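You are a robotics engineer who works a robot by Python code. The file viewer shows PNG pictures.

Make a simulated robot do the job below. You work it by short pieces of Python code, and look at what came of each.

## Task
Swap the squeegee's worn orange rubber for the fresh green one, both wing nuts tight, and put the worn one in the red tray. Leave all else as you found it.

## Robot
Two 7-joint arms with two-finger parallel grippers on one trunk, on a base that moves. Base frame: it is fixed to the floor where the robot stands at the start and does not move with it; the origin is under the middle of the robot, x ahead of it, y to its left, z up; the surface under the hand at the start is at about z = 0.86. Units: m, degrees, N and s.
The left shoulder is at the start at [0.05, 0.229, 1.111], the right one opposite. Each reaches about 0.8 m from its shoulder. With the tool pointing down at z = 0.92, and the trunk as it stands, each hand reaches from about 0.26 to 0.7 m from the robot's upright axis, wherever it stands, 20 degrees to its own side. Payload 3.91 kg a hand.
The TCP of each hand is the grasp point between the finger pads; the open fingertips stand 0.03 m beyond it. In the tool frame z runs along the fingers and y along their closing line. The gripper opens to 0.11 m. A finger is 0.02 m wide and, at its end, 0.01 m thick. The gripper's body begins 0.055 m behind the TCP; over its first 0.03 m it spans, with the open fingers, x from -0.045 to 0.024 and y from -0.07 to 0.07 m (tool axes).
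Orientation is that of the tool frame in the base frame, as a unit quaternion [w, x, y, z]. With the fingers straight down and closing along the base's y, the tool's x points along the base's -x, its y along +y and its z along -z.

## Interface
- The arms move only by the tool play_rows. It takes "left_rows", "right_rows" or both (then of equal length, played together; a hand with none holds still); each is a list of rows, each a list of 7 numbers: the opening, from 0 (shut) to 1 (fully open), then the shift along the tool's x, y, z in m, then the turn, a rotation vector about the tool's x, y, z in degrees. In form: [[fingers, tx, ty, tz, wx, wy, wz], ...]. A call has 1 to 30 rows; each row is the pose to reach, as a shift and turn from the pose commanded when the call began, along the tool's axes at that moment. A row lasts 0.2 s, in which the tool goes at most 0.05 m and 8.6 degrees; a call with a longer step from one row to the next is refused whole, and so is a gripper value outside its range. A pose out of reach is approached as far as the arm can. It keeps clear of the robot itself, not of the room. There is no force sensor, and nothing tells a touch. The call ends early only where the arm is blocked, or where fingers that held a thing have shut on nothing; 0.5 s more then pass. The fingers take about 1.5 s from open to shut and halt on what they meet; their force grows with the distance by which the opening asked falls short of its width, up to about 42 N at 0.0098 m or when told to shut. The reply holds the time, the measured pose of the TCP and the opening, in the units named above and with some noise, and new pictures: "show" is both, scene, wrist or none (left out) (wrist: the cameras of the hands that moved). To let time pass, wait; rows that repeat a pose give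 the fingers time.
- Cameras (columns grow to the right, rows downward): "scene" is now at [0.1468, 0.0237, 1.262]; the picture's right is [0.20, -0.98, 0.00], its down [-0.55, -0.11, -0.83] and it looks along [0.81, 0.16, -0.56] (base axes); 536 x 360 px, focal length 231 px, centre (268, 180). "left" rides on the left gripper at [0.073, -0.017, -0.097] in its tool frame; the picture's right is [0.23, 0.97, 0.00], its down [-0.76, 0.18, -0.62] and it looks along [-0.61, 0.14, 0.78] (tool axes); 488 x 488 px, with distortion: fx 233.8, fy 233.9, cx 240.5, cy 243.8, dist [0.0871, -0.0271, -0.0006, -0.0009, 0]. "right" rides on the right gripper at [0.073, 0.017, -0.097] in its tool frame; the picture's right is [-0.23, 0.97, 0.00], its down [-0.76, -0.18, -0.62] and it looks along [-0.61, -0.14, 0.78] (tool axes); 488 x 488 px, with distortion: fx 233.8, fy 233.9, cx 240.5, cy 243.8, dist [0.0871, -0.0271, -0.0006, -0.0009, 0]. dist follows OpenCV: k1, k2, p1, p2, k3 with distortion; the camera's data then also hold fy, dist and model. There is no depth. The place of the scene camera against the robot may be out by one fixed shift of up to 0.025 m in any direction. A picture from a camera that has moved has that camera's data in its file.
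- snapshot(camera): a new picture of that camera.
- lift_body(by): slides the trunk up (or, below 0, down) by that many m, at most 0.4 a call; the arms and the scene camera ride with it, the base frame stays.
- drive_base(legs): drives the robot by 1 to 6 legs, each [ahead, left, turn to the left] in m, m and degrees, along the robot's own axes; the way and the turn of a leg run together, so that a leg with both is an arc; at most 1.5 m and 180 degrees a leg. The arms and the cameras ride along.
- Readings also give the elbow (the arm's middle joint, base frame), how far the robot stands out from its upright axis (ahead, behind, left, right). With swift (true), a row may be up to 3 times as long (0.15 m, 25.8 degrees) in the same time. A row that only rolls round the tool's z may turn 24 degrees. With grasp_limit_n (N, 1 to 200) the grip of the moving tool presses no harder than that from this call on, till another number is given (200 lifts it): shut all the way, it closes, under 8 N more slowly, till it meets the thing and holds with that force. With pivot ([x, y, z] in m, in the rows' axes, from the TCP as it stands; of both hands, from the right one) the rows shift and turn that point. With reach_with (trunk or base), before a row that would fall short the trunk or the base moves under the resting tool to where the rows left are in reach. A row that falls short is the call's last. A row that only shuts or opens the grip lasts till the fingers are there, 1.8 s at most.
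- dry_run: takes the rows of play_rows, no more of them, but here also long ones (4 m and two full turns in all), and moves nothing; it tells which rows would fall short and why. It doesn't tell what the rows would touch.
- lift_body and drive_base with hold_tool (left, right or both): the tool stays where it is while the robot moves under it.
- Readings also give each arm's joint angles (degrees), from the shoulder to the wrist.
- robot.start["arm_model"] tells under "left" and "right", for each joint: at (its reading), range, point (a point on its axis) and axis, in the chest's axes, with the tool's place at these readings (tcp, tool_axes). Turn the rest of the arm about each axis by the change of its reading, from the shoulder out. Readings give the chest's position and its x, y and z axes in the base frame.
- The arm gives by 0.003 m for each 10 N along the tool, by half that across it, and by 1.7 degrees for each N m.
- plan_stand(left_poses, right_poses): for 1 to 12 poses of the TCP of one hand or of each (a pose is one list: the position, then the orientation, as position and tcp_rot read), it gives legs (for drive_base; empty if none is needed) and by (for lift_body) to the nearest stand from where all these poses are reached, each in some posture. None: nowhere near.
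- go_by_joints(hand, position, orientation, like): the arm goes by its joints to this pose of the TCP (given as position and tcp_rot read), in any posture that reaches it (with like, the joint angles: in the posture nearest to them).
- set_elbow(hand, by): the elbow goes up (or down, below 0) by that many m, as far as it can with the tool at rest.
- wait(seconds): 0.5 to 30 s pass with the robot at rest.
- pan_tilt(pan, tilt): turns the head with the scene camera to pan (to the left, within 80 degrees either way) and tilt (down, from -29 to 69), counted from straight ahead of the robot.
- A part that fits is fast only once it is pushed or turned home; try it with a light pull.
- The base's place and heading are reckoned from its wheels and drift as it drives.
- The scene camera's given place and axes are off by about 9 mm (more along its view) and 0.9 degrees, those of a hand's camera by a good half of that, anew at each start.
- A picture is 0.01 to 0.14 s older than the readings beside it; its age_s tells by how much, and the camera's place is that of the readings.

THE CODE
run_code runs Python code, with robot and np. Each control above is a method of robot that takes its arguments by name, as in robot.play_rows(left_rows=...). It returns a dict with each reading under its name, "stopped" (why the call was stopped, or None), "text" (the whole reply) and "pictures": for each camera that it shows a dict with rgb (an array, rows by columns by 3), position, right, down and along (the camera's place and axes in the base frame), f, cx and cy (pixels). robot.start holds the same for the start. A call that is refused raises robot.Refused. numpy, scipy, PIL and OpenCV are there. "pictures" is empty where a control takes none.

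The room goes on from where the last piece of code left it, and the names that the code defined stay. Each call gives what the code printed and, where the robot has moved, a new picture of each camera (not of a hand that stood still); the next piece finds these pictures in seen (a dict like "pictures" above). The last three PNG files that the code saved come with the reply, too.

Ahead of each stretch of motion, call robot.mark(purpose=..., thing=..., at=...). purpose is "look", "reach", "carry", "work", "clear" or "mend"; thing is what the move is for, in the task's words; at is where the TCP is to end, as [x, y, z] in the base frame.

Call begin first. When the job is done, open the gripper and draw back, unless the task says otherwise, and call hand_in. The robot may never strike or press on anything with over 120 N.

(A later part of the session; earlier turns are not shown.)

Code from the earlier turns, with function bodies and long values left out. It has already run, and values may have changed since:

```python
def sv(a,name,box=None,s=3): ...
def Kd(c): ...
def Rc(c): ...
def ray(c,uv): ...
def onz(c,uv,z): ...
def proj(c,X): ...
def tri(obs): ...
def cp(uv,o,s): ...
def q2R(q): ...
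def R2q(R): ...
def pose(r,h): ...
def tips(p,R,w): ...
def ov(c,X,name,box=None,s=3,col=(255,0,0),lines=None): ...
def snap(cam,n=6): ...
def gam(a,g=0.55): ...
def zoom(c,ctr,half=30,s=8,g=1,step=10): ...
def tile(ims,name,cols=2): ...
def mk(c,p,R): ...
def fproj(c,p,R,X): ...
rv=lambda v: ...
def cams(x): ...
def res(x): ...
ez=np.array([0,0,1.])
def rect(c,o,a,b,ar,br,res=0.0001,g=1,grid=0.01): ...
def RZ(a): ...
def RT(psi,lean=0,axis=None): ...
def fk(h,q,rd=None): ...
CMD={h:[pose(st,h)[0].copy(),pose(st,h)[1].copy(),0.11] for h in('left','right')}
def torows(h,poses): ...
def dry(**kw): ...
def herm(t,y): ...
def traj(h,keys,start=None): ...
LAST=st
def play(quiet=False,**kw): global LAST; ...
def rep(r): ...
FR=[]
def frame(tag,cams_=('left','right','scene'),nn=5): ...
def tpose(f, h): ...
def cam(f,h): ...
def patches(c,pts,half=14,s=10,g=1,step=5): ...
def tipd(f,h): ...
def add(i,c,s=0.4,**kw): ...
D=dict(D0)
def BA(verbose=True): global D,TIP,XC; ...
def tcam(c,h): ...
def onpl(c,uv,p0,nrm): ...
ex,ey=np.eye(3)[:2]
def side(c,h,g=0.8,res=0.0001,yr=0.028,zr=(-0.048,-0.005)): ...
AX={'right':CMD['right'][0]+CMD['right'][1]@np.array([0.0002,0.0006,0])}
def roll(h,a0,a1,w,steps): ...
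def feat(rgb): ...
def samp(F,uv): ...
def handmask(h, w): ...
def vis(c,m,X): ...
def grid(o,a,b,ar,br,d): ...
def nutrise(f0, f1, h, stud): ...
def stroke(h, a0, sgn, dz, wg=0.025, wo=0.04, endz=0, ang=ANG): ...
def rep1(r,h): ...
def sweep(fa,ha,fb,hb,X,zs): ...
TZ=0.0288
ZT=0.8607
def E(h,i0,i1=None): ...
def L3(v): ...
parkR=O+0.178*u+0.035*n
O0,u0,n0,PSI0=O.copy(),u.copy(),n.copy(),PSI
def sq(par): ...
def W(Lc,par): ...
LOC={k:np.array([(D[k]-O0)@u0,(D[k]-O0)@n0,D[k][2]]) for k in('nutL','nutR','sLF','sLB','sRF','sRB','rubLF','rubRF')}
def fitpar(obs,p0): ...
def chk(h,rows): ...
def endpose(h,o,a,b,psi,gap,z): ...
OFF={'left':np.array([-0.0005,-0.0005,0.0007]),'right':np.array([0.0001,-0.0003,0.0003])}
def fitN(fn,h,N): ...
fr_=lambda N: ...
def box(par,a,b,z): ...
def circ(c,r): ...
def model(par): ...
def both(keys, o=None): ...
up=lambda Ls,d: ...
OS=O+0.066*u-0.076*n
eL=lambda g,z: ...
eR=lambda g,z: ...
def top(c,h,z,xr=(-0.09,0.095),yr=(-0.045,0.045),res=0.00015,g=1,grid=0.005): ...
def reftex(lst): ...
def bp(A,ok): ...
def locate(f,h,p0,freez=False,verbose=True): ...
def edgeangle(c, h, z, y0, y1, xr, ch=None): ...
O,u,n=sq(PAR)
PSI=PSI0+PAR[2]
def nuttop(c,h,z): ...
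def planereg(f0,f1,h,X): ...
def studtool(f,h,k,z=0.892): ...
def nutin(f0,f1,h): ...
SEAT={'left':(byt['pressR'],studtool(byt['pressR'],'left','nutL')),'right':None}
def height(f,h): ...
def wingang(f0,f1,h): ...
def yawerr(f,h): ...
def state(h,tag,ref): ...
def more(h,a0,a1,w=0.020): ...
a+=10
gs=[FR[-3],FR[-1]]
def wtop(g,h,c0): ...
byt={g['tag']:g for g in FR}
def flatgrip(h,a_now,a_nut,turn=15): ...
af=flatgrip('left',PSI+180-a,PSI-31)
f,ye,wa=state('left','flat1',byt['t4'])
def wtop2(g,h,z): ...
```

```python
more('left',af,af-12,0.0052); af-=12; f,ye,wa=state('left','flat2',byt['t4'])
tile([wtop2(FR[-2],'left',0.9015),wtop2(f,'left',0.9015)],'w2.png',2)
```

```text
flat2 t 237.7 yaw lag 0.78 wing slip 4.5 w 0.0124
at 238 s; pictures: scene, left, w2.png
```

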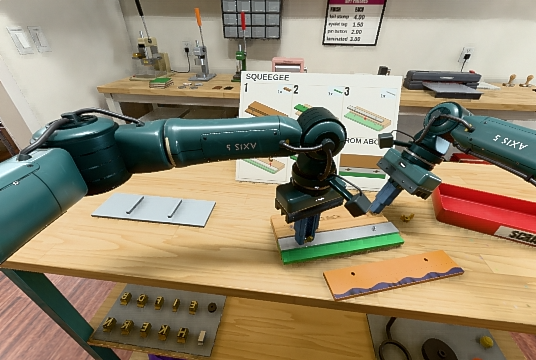

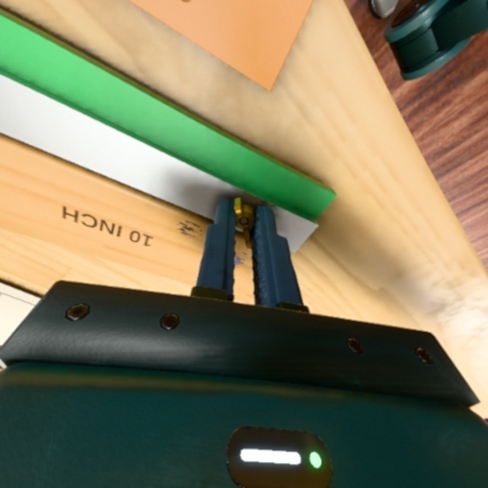

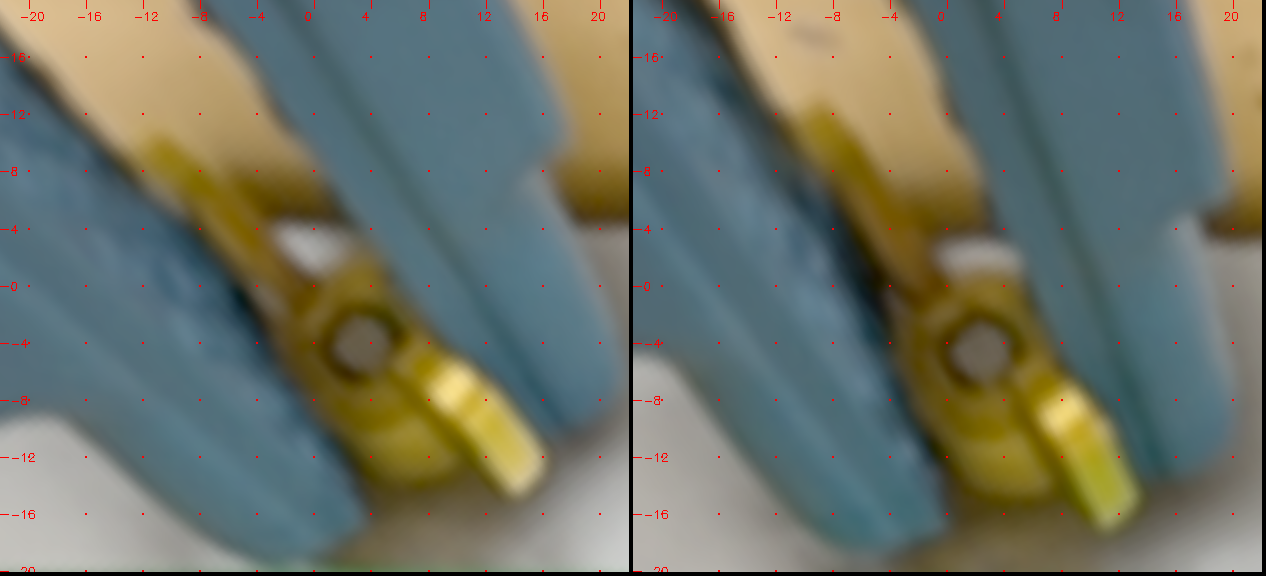

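```python
more('left',af,af-10,0.0052); af-=10; f,ye,wa=state('left','flat3',byt['t4'])
tile([wtop2(FR[-2],'left',0.9015),wtop2(f,'left',0.9015)],'w3.png',2)
```

```text
flat3 t 238.6 yaw lag 1.24 wing slip 20.8 w 0.0124
at 239 s; pictures: scene, left, w3.png
```

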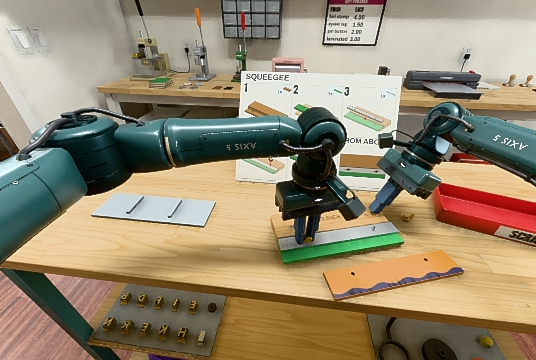

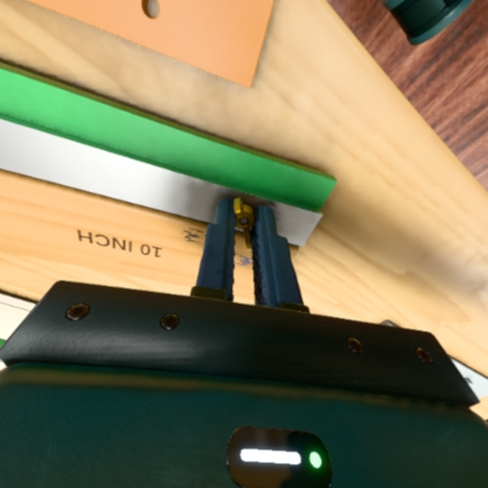

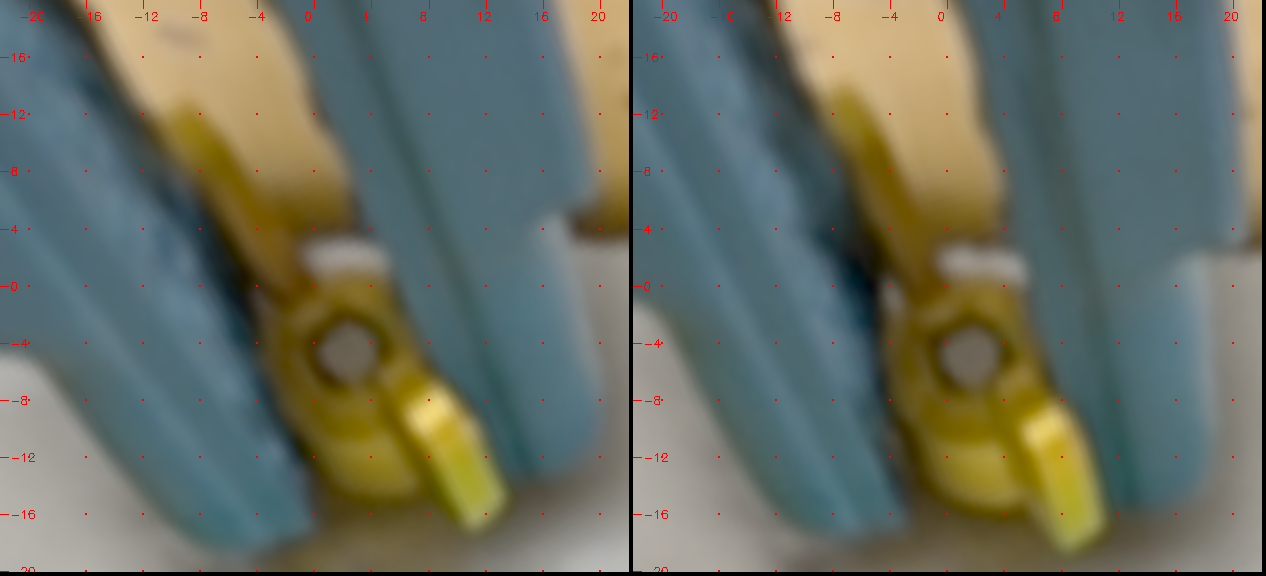

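```python
PAR=np.array([-6.1,1.8,0.5]); O,u,n=sq(PAR); PSI=PSI0+PAR[2]
p,R,w=CMD['left']; pr,Rr,wr=CMD['right']
Rp=RT(PSI,-25,n); tipL=O-0.108*u+0.05*n+ez*0.8832; ptl=tipL-TZ*Rp[:,2]
pk=parkR-0.0005*u0-0.0008*n0+ez*0.8922-OFF['right']; Rk=RT(PSI0-1)
N=22
ll=[(p,R,0.036)]+traj('left',[(4,p+ez*0.028,R,0.036),(12,ptl+ez*0.022,Rp,0.0),(17,ptl,Rp,0.0),(N,ptl,Rp,0.0)],start=(p,R,0.036))
rr=[(pr,Rr,wr)]+traj('right',[(5,pr+ez*0.022,Rr,0.0),(N,pk+ez*0.036,Rk,0.048)])
print(chk('left',ll),chk('right',rr)); d=dry(left=ll,right=rr)
if 'every row' in d['text']:
    robot.mark(purpose='reach',thing='right wing nut, and the squeegee handle to steady it',at=L3(pk))
    r=play(left=ll,right=rr); f=frame('nr1'); zt=tpose(f,'right')[0][2]; print(zt); locate(f,'left',PAR,True)
    tile([nuttop(f['right'],'right',zt-ZT-0.0086),zoom(f['left'],(205,110),45,5)],'w1.png',2)
```

```text
(np.float64(0.012486341944944789), np.float64(4.623984392940273)) (np.float64(0.006195199999999956), np.float64(7.768622842626363))
every row is in reach
l t 244.1 p [0.4911 0.0663 0.9148] err mm [-1.   0.1  5.5] deg [-0.32 -0.28  0.13] w 0.0001 q [77.4, 36.3, -78.2, 100.8, -97.8, 70.7, -93.7]
r t 244.1 p [ 0.5958 -0.2208  0.9279] err mm [ 0.7 -1.   0.1] deg [-0.    0.    0.21] w 0.0476 q [93.1, 28.9, -94.9, 60.9, -86.1, 88.4, -170.2]
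0.9286562146852335
nr1 left [-7.6822  2.8623  0.4226  0.282 ] corr 0.96 20120
at 244 s; pictures: scene, right, left, w1.png
```

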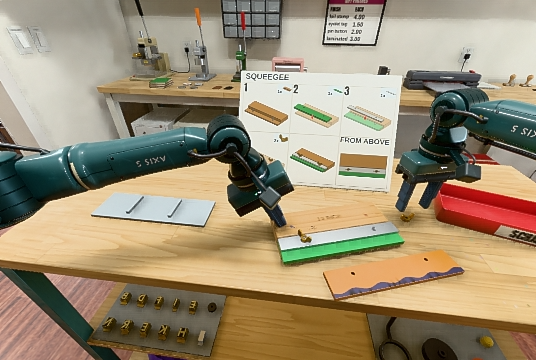

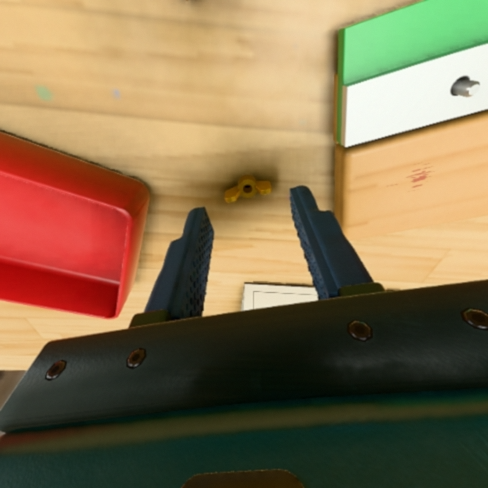

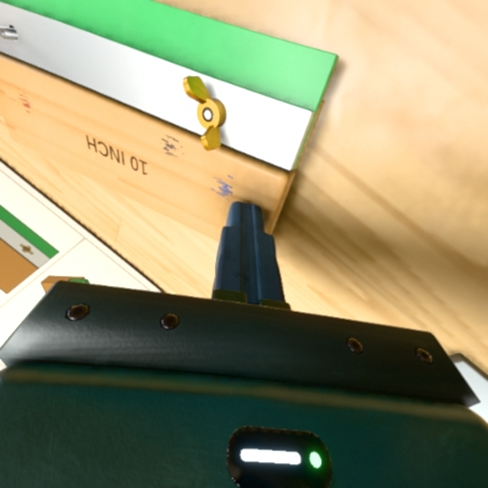

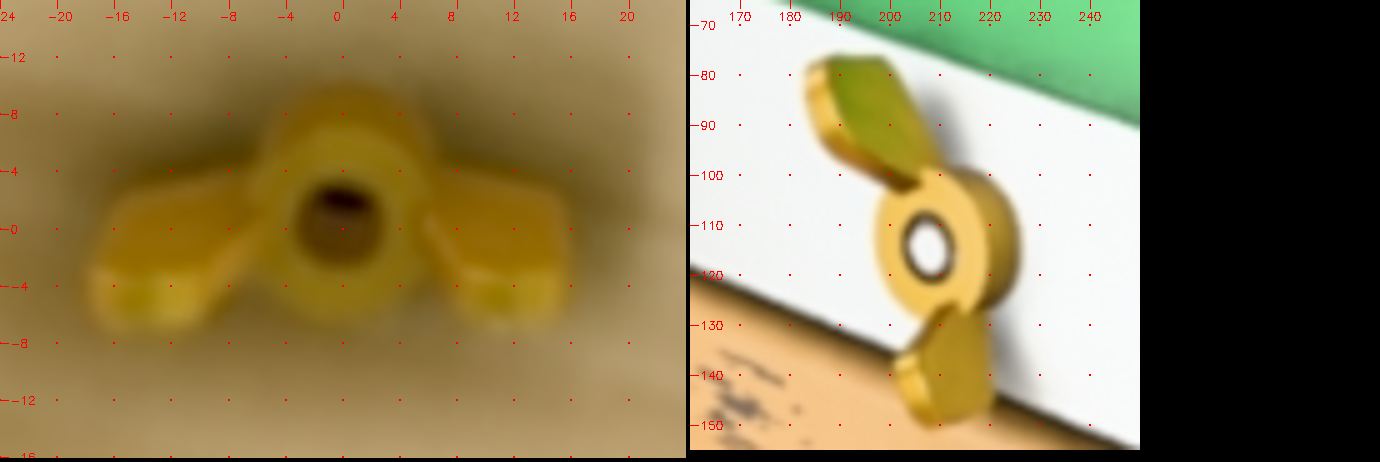

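```python
p,R,w=CMD['right']; pk=(p+R@np.array([0.0002,-0.0003,0]))*[1,1,0]+ez*0.8917
r=play(right=traj('right',[(8,pk,R,0.040)])+[(pk,R,0.040),(pk,R,0.034),(pk,R,0.022)]); f=frame('nr2')
zt=tpose(f,'right')[0][2]; q=locate(f,'right',PAR,True); print(zt)
tile([nuttop(f['right'],'right',zt-ZT-0.0086),side(f['right'],'right')],'w1.png',2)
byt={g['tag']:g for g in FR}; ims=[]
for g in(byt['parkR'],f):
    q=locate(g,'right',PAR,False); o_,a_,b_=sq(q[:3]); ims.append(rect(cam(g,'right'),o_+0.125*a_,b_,ez,(-0.045,0.095),(0.855,0.895),grid=0.005))
tile(ims,'w2.png',1)
```

```text
l t 247.3 p [0.491  0.0663 0.9148] err mm [-1.1  0.1  5.5] deg [-0.32 -0.28  0.13] w 0.0001 q [77.4, 36.3, -78.2, 100.8, -97.8, 70.6, -93.7]
r t 247.3 p [ 0.5949 -0.2217  0.8929] err mm [-0.1 -1.5  1.2] deg [ 0.02 -0.11  0.21] w 0.0308 q [89.8, 29.2, -95.6, 61.5, -87.6, 84.7, -169.9]
nr2 right [-6.6122  5.2352 -0.2994  1.0557] corr 0.84 4792
0.8930310772331035
parkR right [-6.8129  2.425   0.0442  0.    ] corr 0.84 4900
nr2 right [-5.6254  4.1625 -0.1828  0.    ] corr 0.84 4792
at 247 s; pictures: scene, right, w1.png, w2.png
```

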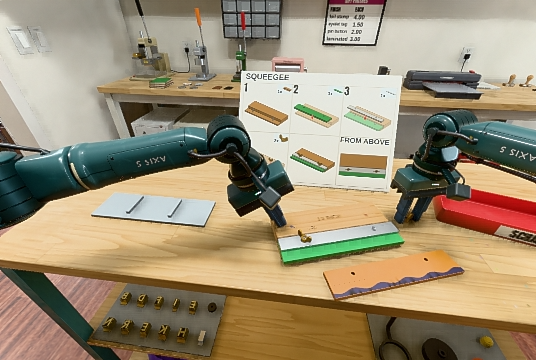

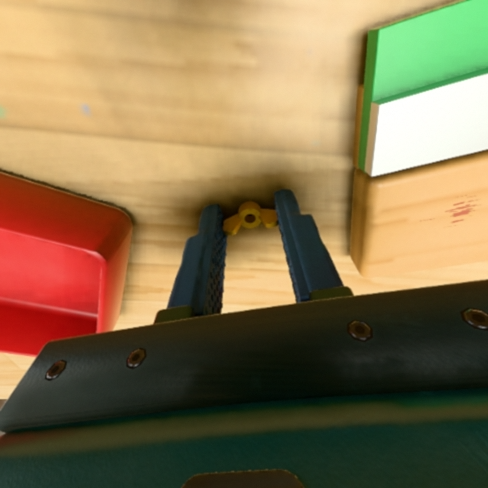

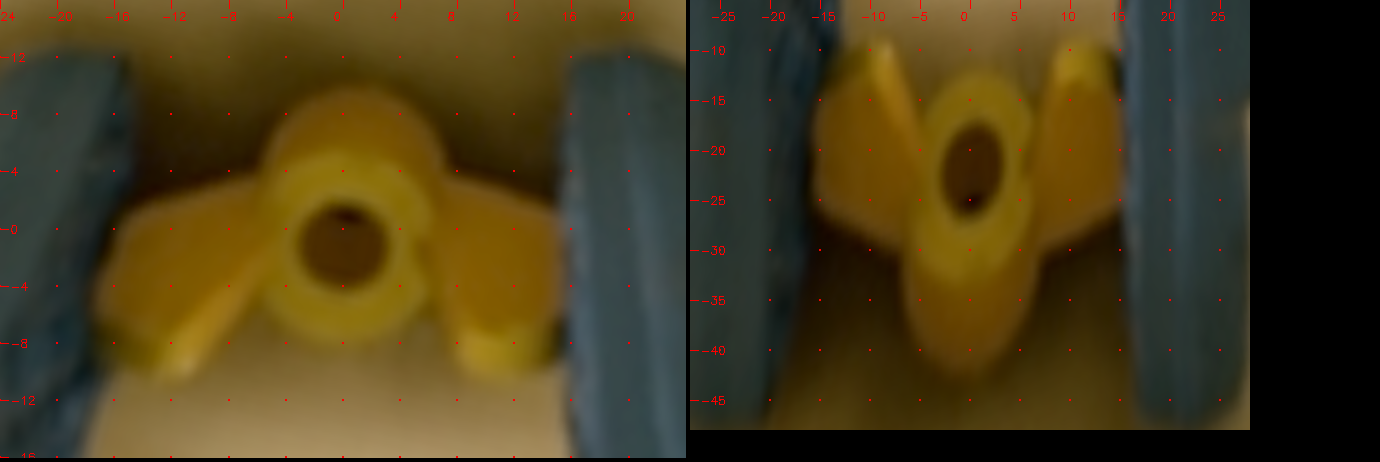

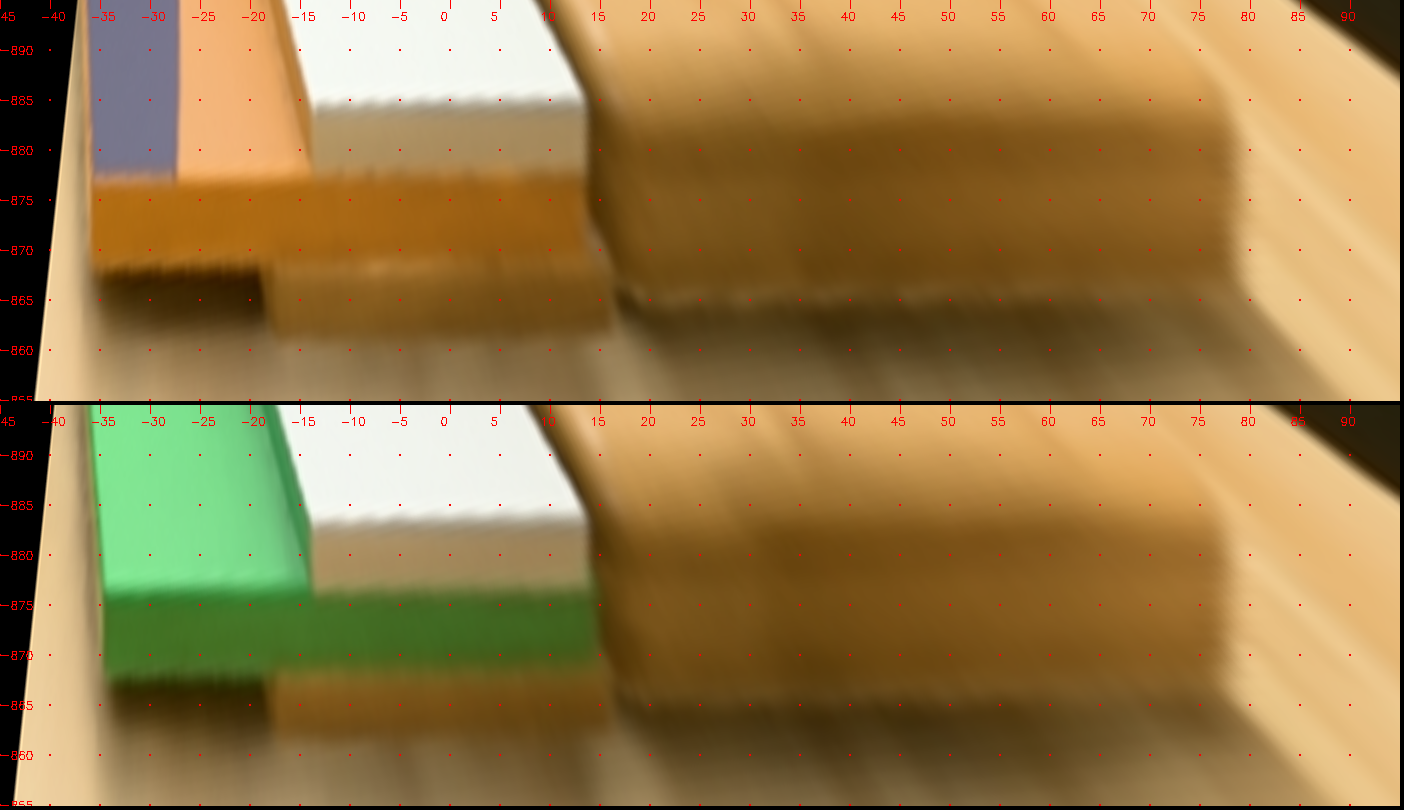

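```python
PARold=np.zeros(3); PARnow=PAR.copy()
PAR=PARold; v9=studtool(byt['u9'],'right','nutR'); SEAT['right']=(byt['a3'],studtool(byt['a3'],'right','nutR'))
for t in('u1','u3','u6','u8'): height(byt[t],'right')
PAR=PARnow
X=grid(parkR+ez*ZT,u0,n0,(-0.045,0.09),(-0.09,-0.03),0.0008)
d=planereg(byt['parkR'],f,'right',X); dp=tpose(f,'right')[0]+d[:3]*1e-3-tpose(byt['parkR'],'right')[0]; dt=CMD['right'][1].T@dp
print('hand shift in tool',dt*1000,'nut x now',(v9[0]-dt[0])*1000)
p,R,w=CMD['right']; Rn=RT(PSI); ph=W(LOC['nutR'],np.array([-5.9,2.2,0.45]))[0]*[1,1,0]+ez*0.9260-OFF['right']-Rn@np.array([-0.0008,0,0])
robot.mark(purpose='carry',thing='right wing nut',at=L3(ph-ez*0.005))
r=play(right=traj('right',[(5,p+ez*0.036+0.1*(ph-p),R,w),(9,(p+ph)/2*[1,1,0]+ez*0.945,R,w),(13,ph+ez*0.008,Rn,w),(16,ph,Rn,w)])); f=frame('nr3')
v=studtool(f,'right','nutR')
tile([nuttop(f['right'],'right',0.0232),rect(tcam(f['right'],'right'),ez*(v[2]+0.0083),ey,ex,(-0.024,0.024),(-0.016,0.016),res=0.00007,g=0.7,grid=0.004)],'w1.png',2)
```

```text
u9 right [0.7844 0.7183 0.2217 0.9469] corr 0.97 10902
   stud top in tool [-0.7664 -0.1042 30.0935]
a3 right [ 0.023  -0.187   0.1118 -0.1   ] corr 0.99 18194
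   stud top in tool [-0.3177  0.5108 24.3721]
   u1 par [ 0.07  0.52 -0.07] stud in tool [-0.56  0.26 25.2 ] match 0.96 nut above its first seat 0.55 mm
   u3 par [ 0.92  0.82 -0.13] stud in tool [-0.98  0.02 25.95] match 0.96 nut above its first seat 1.52 mm
   u6 par [0.79 1.52 0.51] stud in tool [-1.77 -0.09 27.13] match 0.95 nut above its first seat 3.66 mm
   u8 par [1.32 0.41 0.29] stud in tool [-1.06 -0.16 28.79] match 0.93 nut above its first seat 4.24 mm
11861 [-0.9489  0.1491  0.8519  0.0452] corr 0.9698668120302196
hand shift in tool [ 2.3994  0.4294 -0.0056] nut x now -3.1657672833674284
l t 251.0 p [0.4911 0.0663 0.9148] err mm [-1.   0.1  5.5] deg [-0.32 -0.28  0.13] w 0.0001 q [77.4, 36.3, -78.2, 100.8, -97.8, 70.7, -93.7]
r t 251.0 p [ 0.5226 -0.1336  0.9249] err mm [-0.4 -1.3 -0.7] deg [-0.05  0.22 -0.12] w 0.0308 q [94.3, 29.0, -95.7, 82.9, -85.7, 87.1, -149.7]
nr3 right [-5.252   3.211   0.2785  0.2635] corr 0.97 11374
   stud top in tool [-2.1783 -0.2623 34.1229]
at 251 s; pictures: scene, right, w1.png
```

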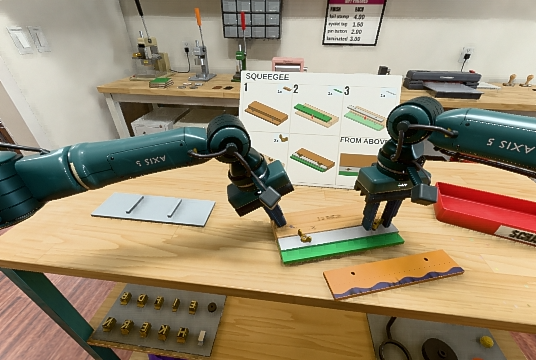

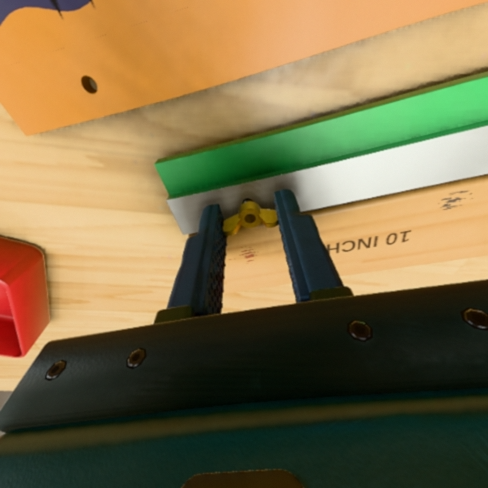

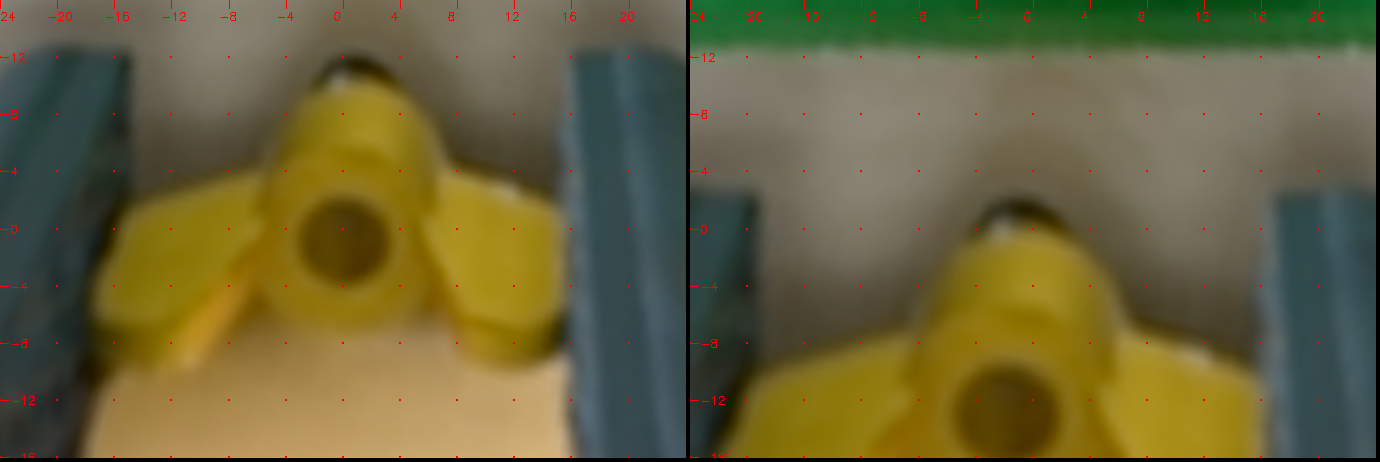

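```python
p,R,w=CMD['right']; p1=p+R@np.array([-0.00065,-0.0005,0])
r=play(right=traj('right',[(2,p1,R,w),(8,p1-ez*0.0065,R,w)])); f=frame('nr4',('right',))
height(f,'right')
tile([nuttop(f['right'],'right',0.0243),side(f['right'],'right')],'w1.png',2)
```

```text
l t 252.7 p [0.491  0.0663 0.9148] err mm [-1.1  0.1  5.5] deg [-0.29 -0.39  0.15] w 0.0001 q [77.4, 36.3, -78.2, 100.7, -97.9, 70.6, -93.7]
r t 252.7 p [ 0.5234 -0.132   0.9249] err mm [-0.4  0.5  5.8] deg [ 0.11  0.02 -0.12] w 0.0308 q [94.1, 28.9, -95.7, 82.6, -86.0, 86.8, -149.9]
   nr4 par [-7.01  3.54  0.34] stud in tool [-0.78  0.7  33.35] match 0.87 nut above its first seat 11.95 mm
at 253 s; pictures: scene, w1.png
```

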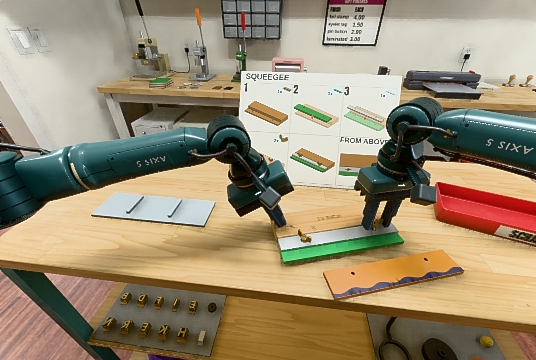

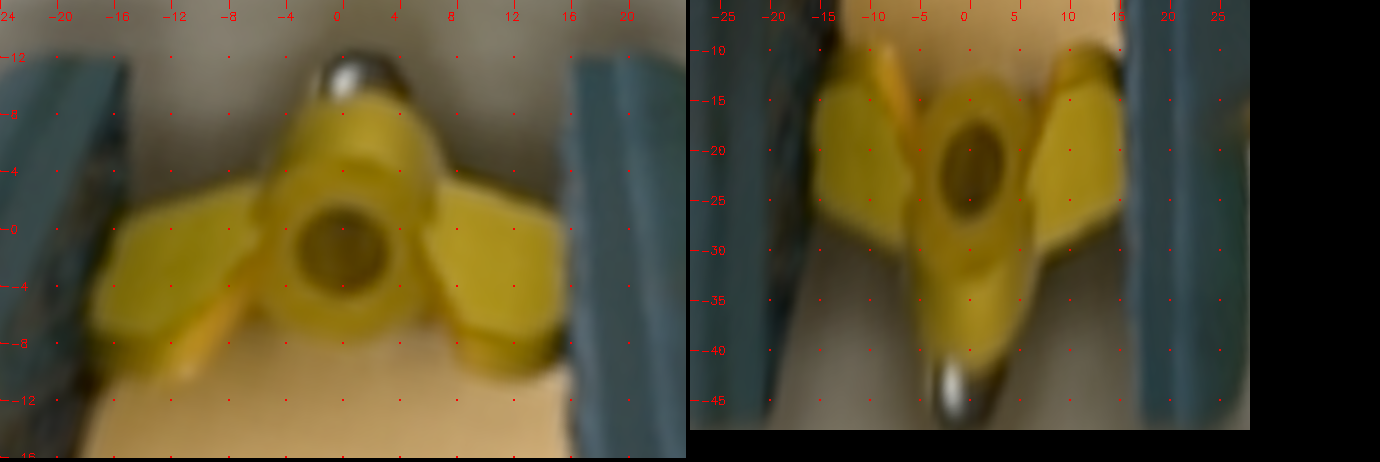

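```python
p,R,w=CMD['right']; sh=R@np.array([0.0009,0.0005,0])
robot.mark(purpose='mend',thing='right wing nut (centre it on the stud)',at=L3(p+sh))
r=play(right=[(p+ez*0.003,R,w),(p+ez*0.006,R,w),(p+ez*0.0065+sh,R,w),(p+ez*0.0055+sh,R,w),(p+ez*0.004+sh,R,w)]); f=frame('nr5',('right',))
height(f,'right')
tile([nuttop(f['right'],'right',0.0243),side(f['right'],'right')],'w1.png',2)
```

```text
l t 254.0 p [0.4911 0.0663 0.9148] err mm [-1.   0.1  5.5] deg [-0.32 -0.28  0.13] w 0.0001 q [77.4, 36.3, -78.2, 100.8, -97.8, 70.7, -93.7]
r t 254.0 p [ 0.524  -0.133   0.9241] err mm [ 1.3 -0.6  1. ] deg [-0.02  0.11 -0.12] w 0.0308 q [94.0, 28.9, -95.7, 82.6, -85.8, 87.0, -149.9]
   nr5 par [-5.83  4.29  0.36] stud in tool [-1.5   0.22 32.73] match 0.89 nut above its first seat 9.79 mm
at 254 s; pictures: scene, w1.png
```

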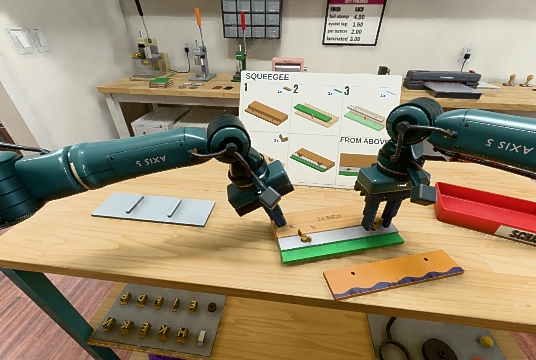

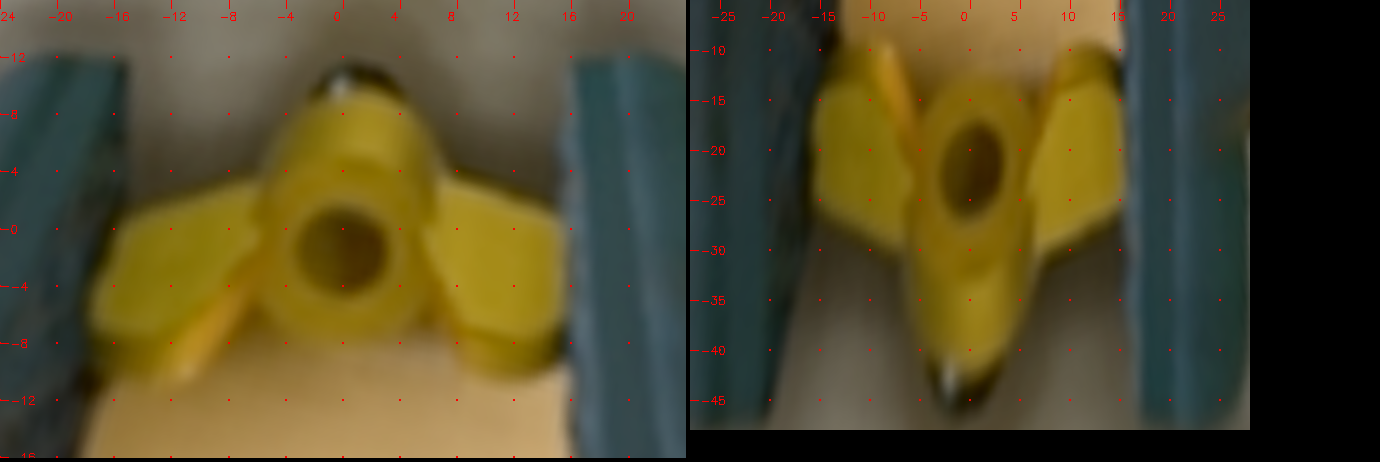

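```python
p,R,w=CMD['right']; sh=R@np.array([0.0003,0.0,0])
r=play(right=[(p+sh-ez*0.0005,R,w),(p+sh-ez*0.0012,R,w),(p+sh-ez*0.002,R,w)]); f=frame('nr6',('right',))
height(f,'right')
tile([nuttop(f['right'],'right',0.0243),side(f['right'],'right')],'w1.png',2)
```

```text
l t 254.8 p [0.4911 0.0663 0.9148] err mm [-1.   0.1  5.5] deg [-0.32 -0.28  0.13] w 0.0001 q [77.4, 36.3, -78.2, 100.8, -97.8, 70.7, -93.7]
r t 254.8 p [ 0.5226 -0.133   0.9211] err mm [ 0.1 -0.4 -0. ] deg [-0.02  0.11 -0.12] w 0.0308 q [93.8, 29.0, -95.8, 82.9, -86.1, 86.7, -149.7]
   nr6 par [-6.3   3.3   0.33] stud in tool [-2.15 -0.06 29.34] match 0.95 nut above its first seat 5.17 mm
at 255 s; pictures: scene, right, w1.png
```

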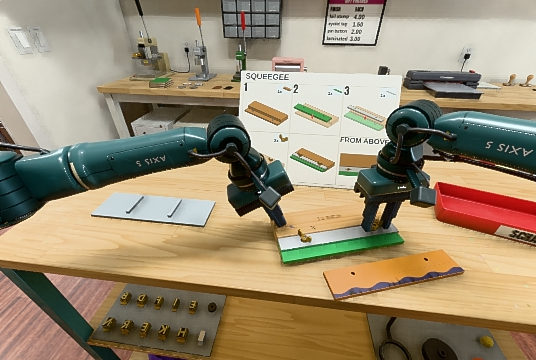

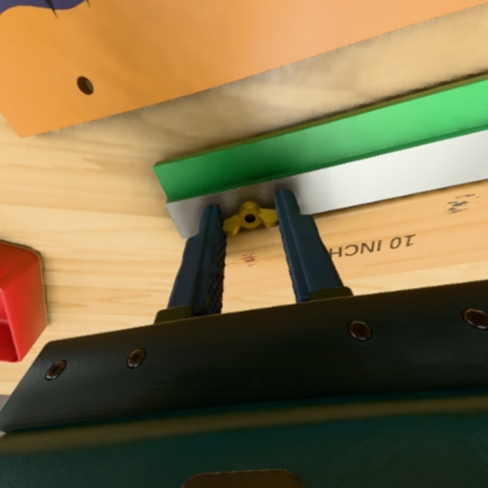

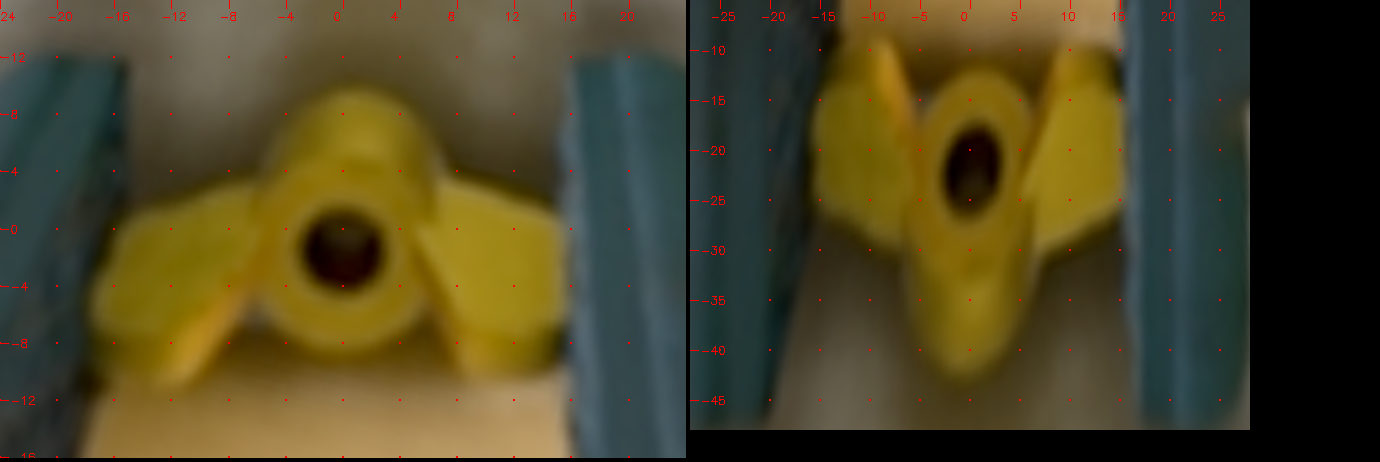

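```python
p,R,w=CMD['right']; e=np.array([-0.0017,0,0]); c0=p+R@e
ang=np.r_[0,2,6,np.linspace(13,172,20),177,180]
rows=[(c0-RT(PSI-a)@e-ez*min(0.0024,0.0012*(i+1)),RT(PSI-a),w) for i,a in enumerate(ang)]
rows+=[(rows[-1][0]+ez*dz,rows[-1][1],w) for dz in(0.002,0.004)]
robot.mark(purpose='work',thing='right wing nut (screw on)',at=L3(c0-ez*0.005))
r=play(right=rows); f=frame('v1',('right',)); height(f,'right')
tile([side(byt['a3']['right'],'right'),side(f['right'],'right')],'w1.png',2)
```

```text
l t 260.5 p [0.4911 0.0662 0.9148] err mm [-1.   0.   5.5] deg [-0.21 -0.26  0.13] w 0.0001 q [77.6, 36.3, -78.1, 100.8, -97.6, 70.9, -93.7]
r t 260.5 p [ 0.5249 -0.1318  0.9203] err mm [-0.7 -0.6 -2.4] deg [-0.09 -0.14 -0.12] w 0.0308 q [96.5, 28.5, -99.8, 82.5, -83.5, 84.1, 29.9]
   v1 par [-6.21  2.52  0.22] stud in tool [-1.84 -0.1  28.36] match 0.95 nut above its first seat 4.08 mm
at 261 s; pictures: scene, right, w1.png
```

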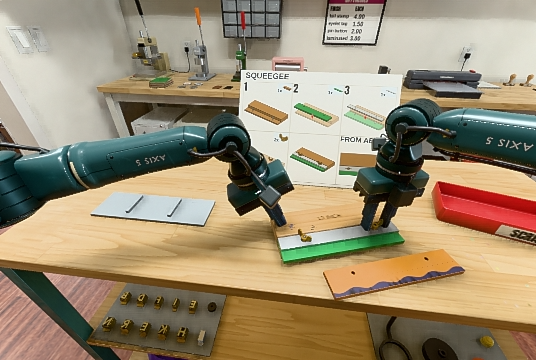

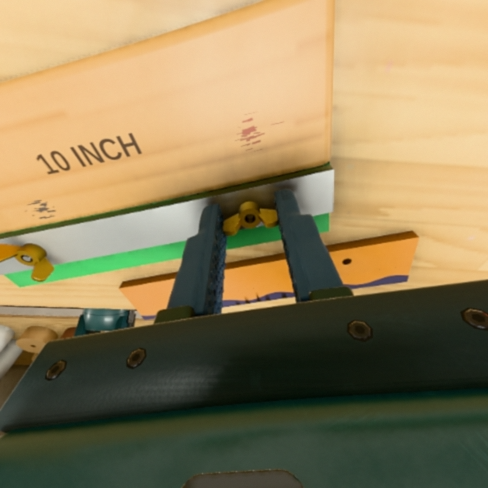

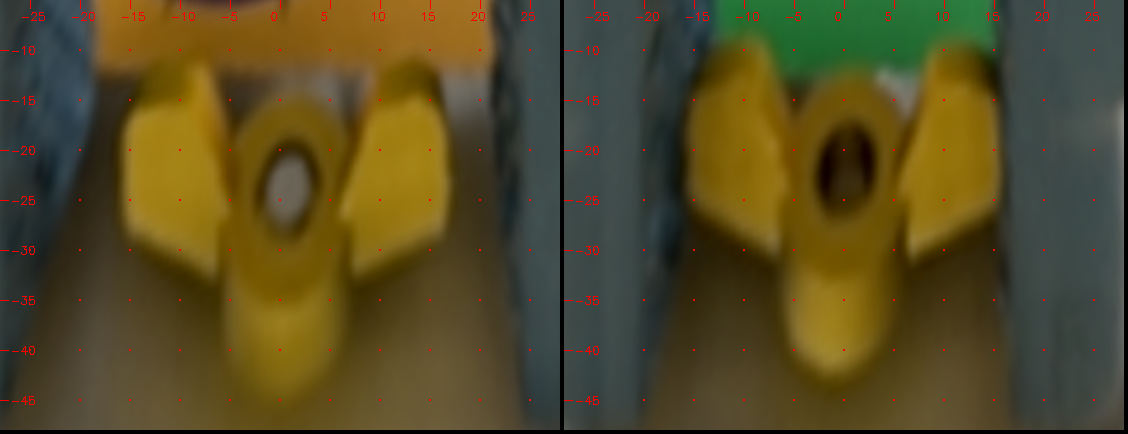

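```python
PAR=np.array([-6.2,3.0,0.3])
AX['right']=c0*[1,1,0]+ez*0.9158
WREF=f
for k in range(2,9):
    r=stroke('right',PSI,-1,max(0.4,3.6-0.5*(k-1))*1e-3,wg=(0.025 if k<7 else 0.020)); f,ye,wa=state('right','v%d'%k,WREF); ht,m=height(f,'right')
    if abs(r['right_grip_width']-0.031)>0.0008 or m<0.85 or ye>0.45 or wa>3: break
tile([side(g['right'],'right') for g in FR[-5:]+[byt['a3']]],'w1.png',3)
```

```text
v2 t 266.4 yaw lag 0.09 wing slip -0.3 w 0.0309
   v2 par [-5.61  3.87  0.42] stud in tool [-0.01 -0.09 25.87] match 0.96 nut above its first seat 3.28 mm
v3 t 272.7 yaw lag 0.25 wing slip -0.7 w 0.0309
   v3 par [-6.4   2.22  0.3 ] stud in tool [-0.89 -0.08 25.58] match 0.97 nut above its first seat 2.20 mm
v4 t 278.4 yaw lag -0.34 wing slip -0.2 w 0.0309
   v4 par [-5.73  2.6   0.17] stud in tool [-0.49 -0.03 25.91] match 0.97 nut above its first seat 1.57 mm
v5 t 284.0 yaw lag -0.04 wing slip -0.5 w 0.0309
   v5 par [-6.31  2.99 -0.03] stud in tool [-0.3  -0.13 25.45] match 0.96 nut above its first seat 1.30 mm
v6 t 290.0 yaw lag -0.07 wing slip -1.3 w 0.0309
   v6 par [-5.91  2.83  0.08] stud in tool [ 0.56 -0.14 25.42] match 0.98 nut above its first seat 0.63 mm
v7 t 295.6 yaw lag -0.12 wing slip -0.8 w 0.0304
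   v7 par [-5.23  2.94  0.1 ] stud in tool [-0.36 -0.08 24.75] match 0.97 nut above its first seat 0.22 mm
v8 t 301.2 yaw lag 0.10 wing slip -0.5 w 0.0304
   v8 par [-5.85  3.3   0.12] stud in tool [-0.69 -0.1  24.12] match 0.97 nut above its first seat -0.04 mm
at 301 s; pictures: scene, right, w1.png
```

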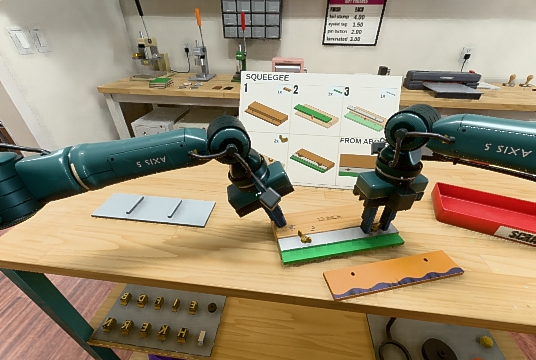

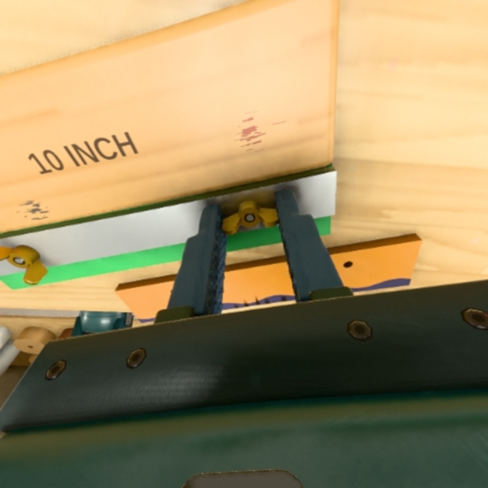

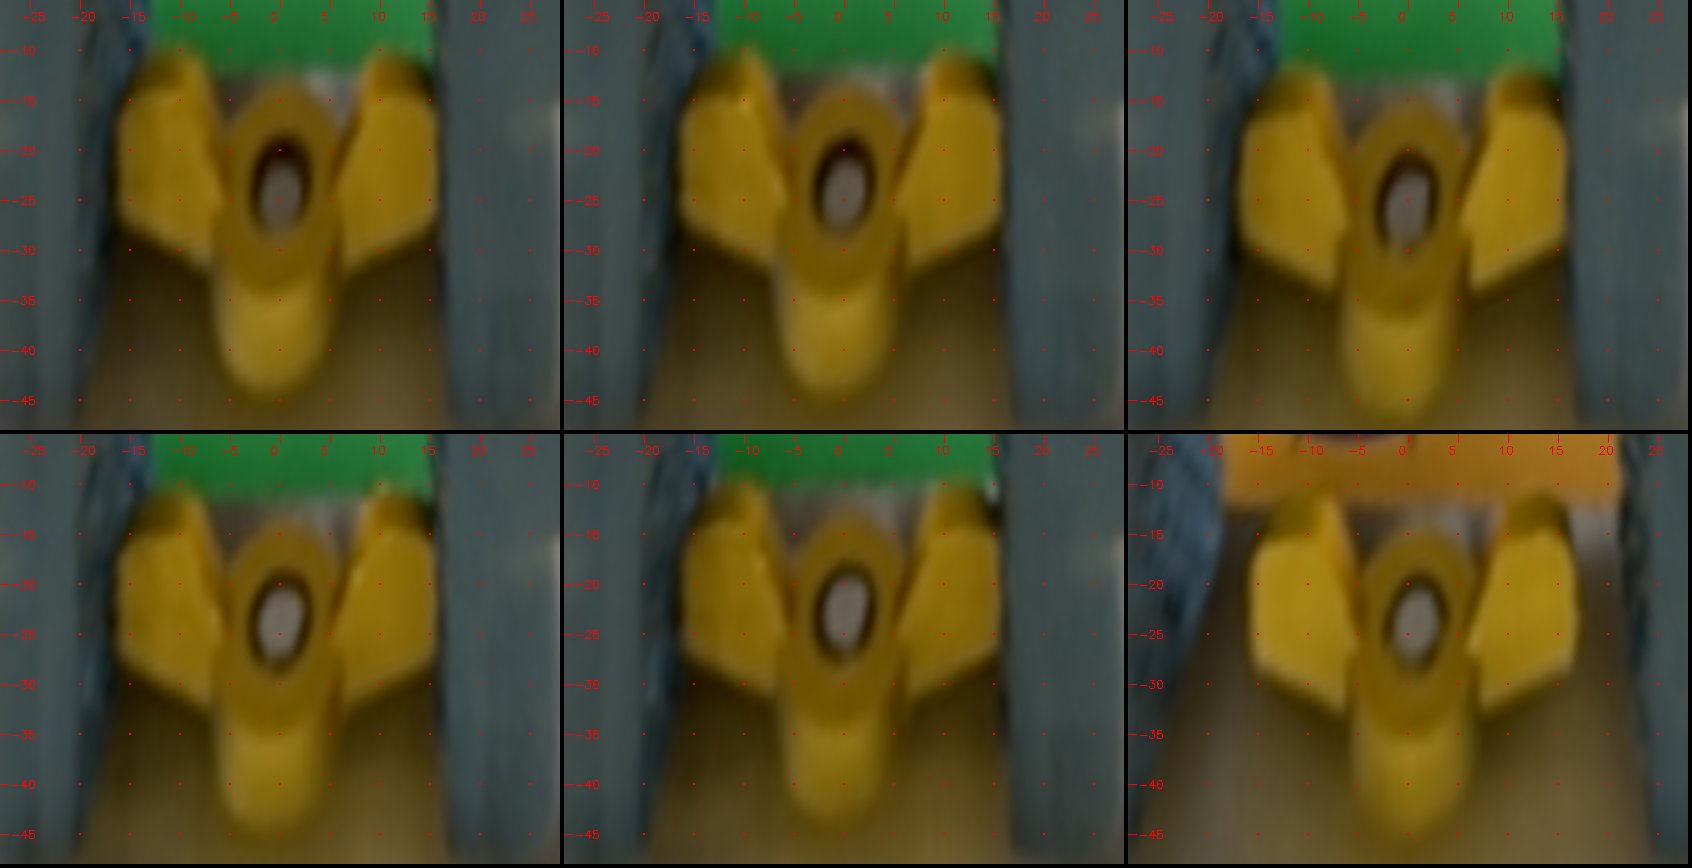

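```python
af=flatgrip('right',PSI-180,PSI-180,turn=36); f,ye,wa=state('right','rflat',WREF); na=30
while ye<0.95 and LAST['right_grip_width']<0.0135 and na<60:
    more('right',af,af-10,0.0052); af-=10; na+=10; f,ye,wa=state('right','rflat%d'%na,WREF)
print(na)
tile([wtop2(g,'right',0.9015) for g in FR[-2:]],'w1.png',2)
```

```text
rflat t 305.3 yaw lag 0.82 wing slip 2.0 w 0.0123
rflat40 t 306.2 yaw lag 1.25 wing slip 2.8 w 0.0120
40
at 306 s; pictures: scene, right, w1.png
```

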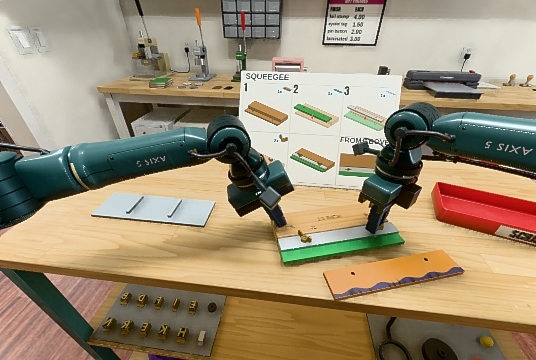

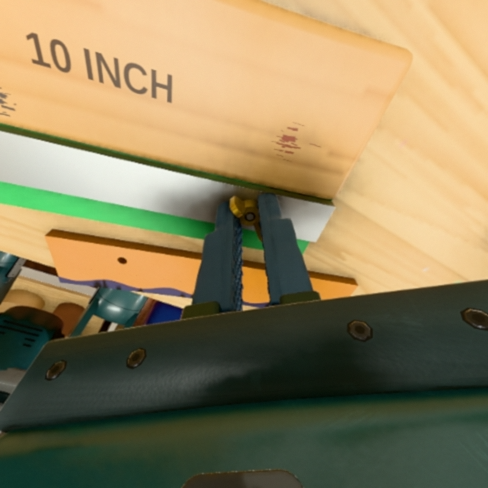

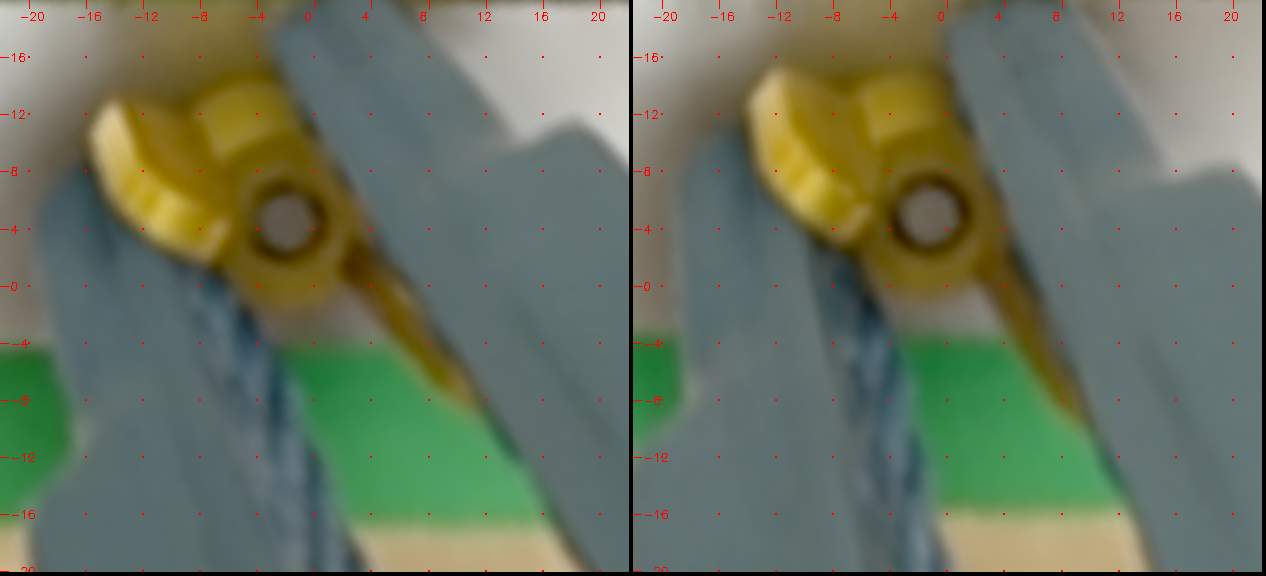

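```python
c=cam(FR[0],'right'); zr=0.899
TC=[onz(c,cp(a,(0,200),5),zr) for a in((1055,236),(1078,462),(275,477),(108,250))]; print(np.array(TC),D['trLF'],D['trLB'])
ut=(TC[3]+TC[2]-TC[0]-TC[1]); print(np.linalg.norm(ut)/2); ut/=np.linalg.norm(ut); nt=np.array([-ut[1],ut[0],0]); PT=np.degrees(np.arctan2(nt[1],nt[0])); ct=np.mean(TC,0)*[1,1,0]; print(ct,PT)
byt={g['tag']:g for g in FR}
tile([rect(cam(byt[t],h),ct+ez*zr,ut,nt,(-0.18,0.18),(-0.08,0.08),res=0.0005) for t,h in(('start','right'),('nr1','right'),('u1','right'),('start','scene'))],'w1.png',2)
us,ns=sq(np.array([0,0,0.65]))[1:]; PS=PSI0+0.65; co=OS-0.011*ns
tile([rect(cam(byt[t],h),co+ez*0.8695,us,ns,(-0.14,0.14),(-0.04,0.06),res=0.0003) for t,h in(('nl1','right'),('v8','right'),('nr1','scene'))],'w2.png',1)
Ro=RT(PS-90); Rt=RT(PT-90); p,R,w=CMD['right']
dry(right=[(p+ez*0.03,R,0.04),(co+ez*0.94,Ro,0.06),(co+ez*0.892,Ro,0.06),(co+ez*0.96,Ro,0.04),(ct+ez*0.96,Rt,0.04),(ct+ez*0.895,Rt,0.04)])
```

```text
[[ 0.6057 -0.2861  0.899 ]
 [ 0.7207 -0.3134  0.899 ]
 [ 0.6515 -0.6161  0.899 ]
 [ 0.5397 -0.5864  0.899 ]] [ 0.6074 -0.2907  0.8995] [ 0.7191 -0.316   0.8974]
0.3089632746511815
[ 0.6294 -0.4505  0.    ] -12.629984437164369
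right hand would fall short: row 5, 6 (row 5: the arm is stretched; short by 0.012 m and 1.0 degrees; no clear posture reaches the last pose from here; it does with the base 0.1 m ahead and 0.0 to the left; it does with the tool turned by [-7.0, -29.0, 0.0] degrees about the base axes; with reach_with the robot looks for a place from which the rows are in reach)
at 306 s; pictures: scene, w1.png, w2.png
```

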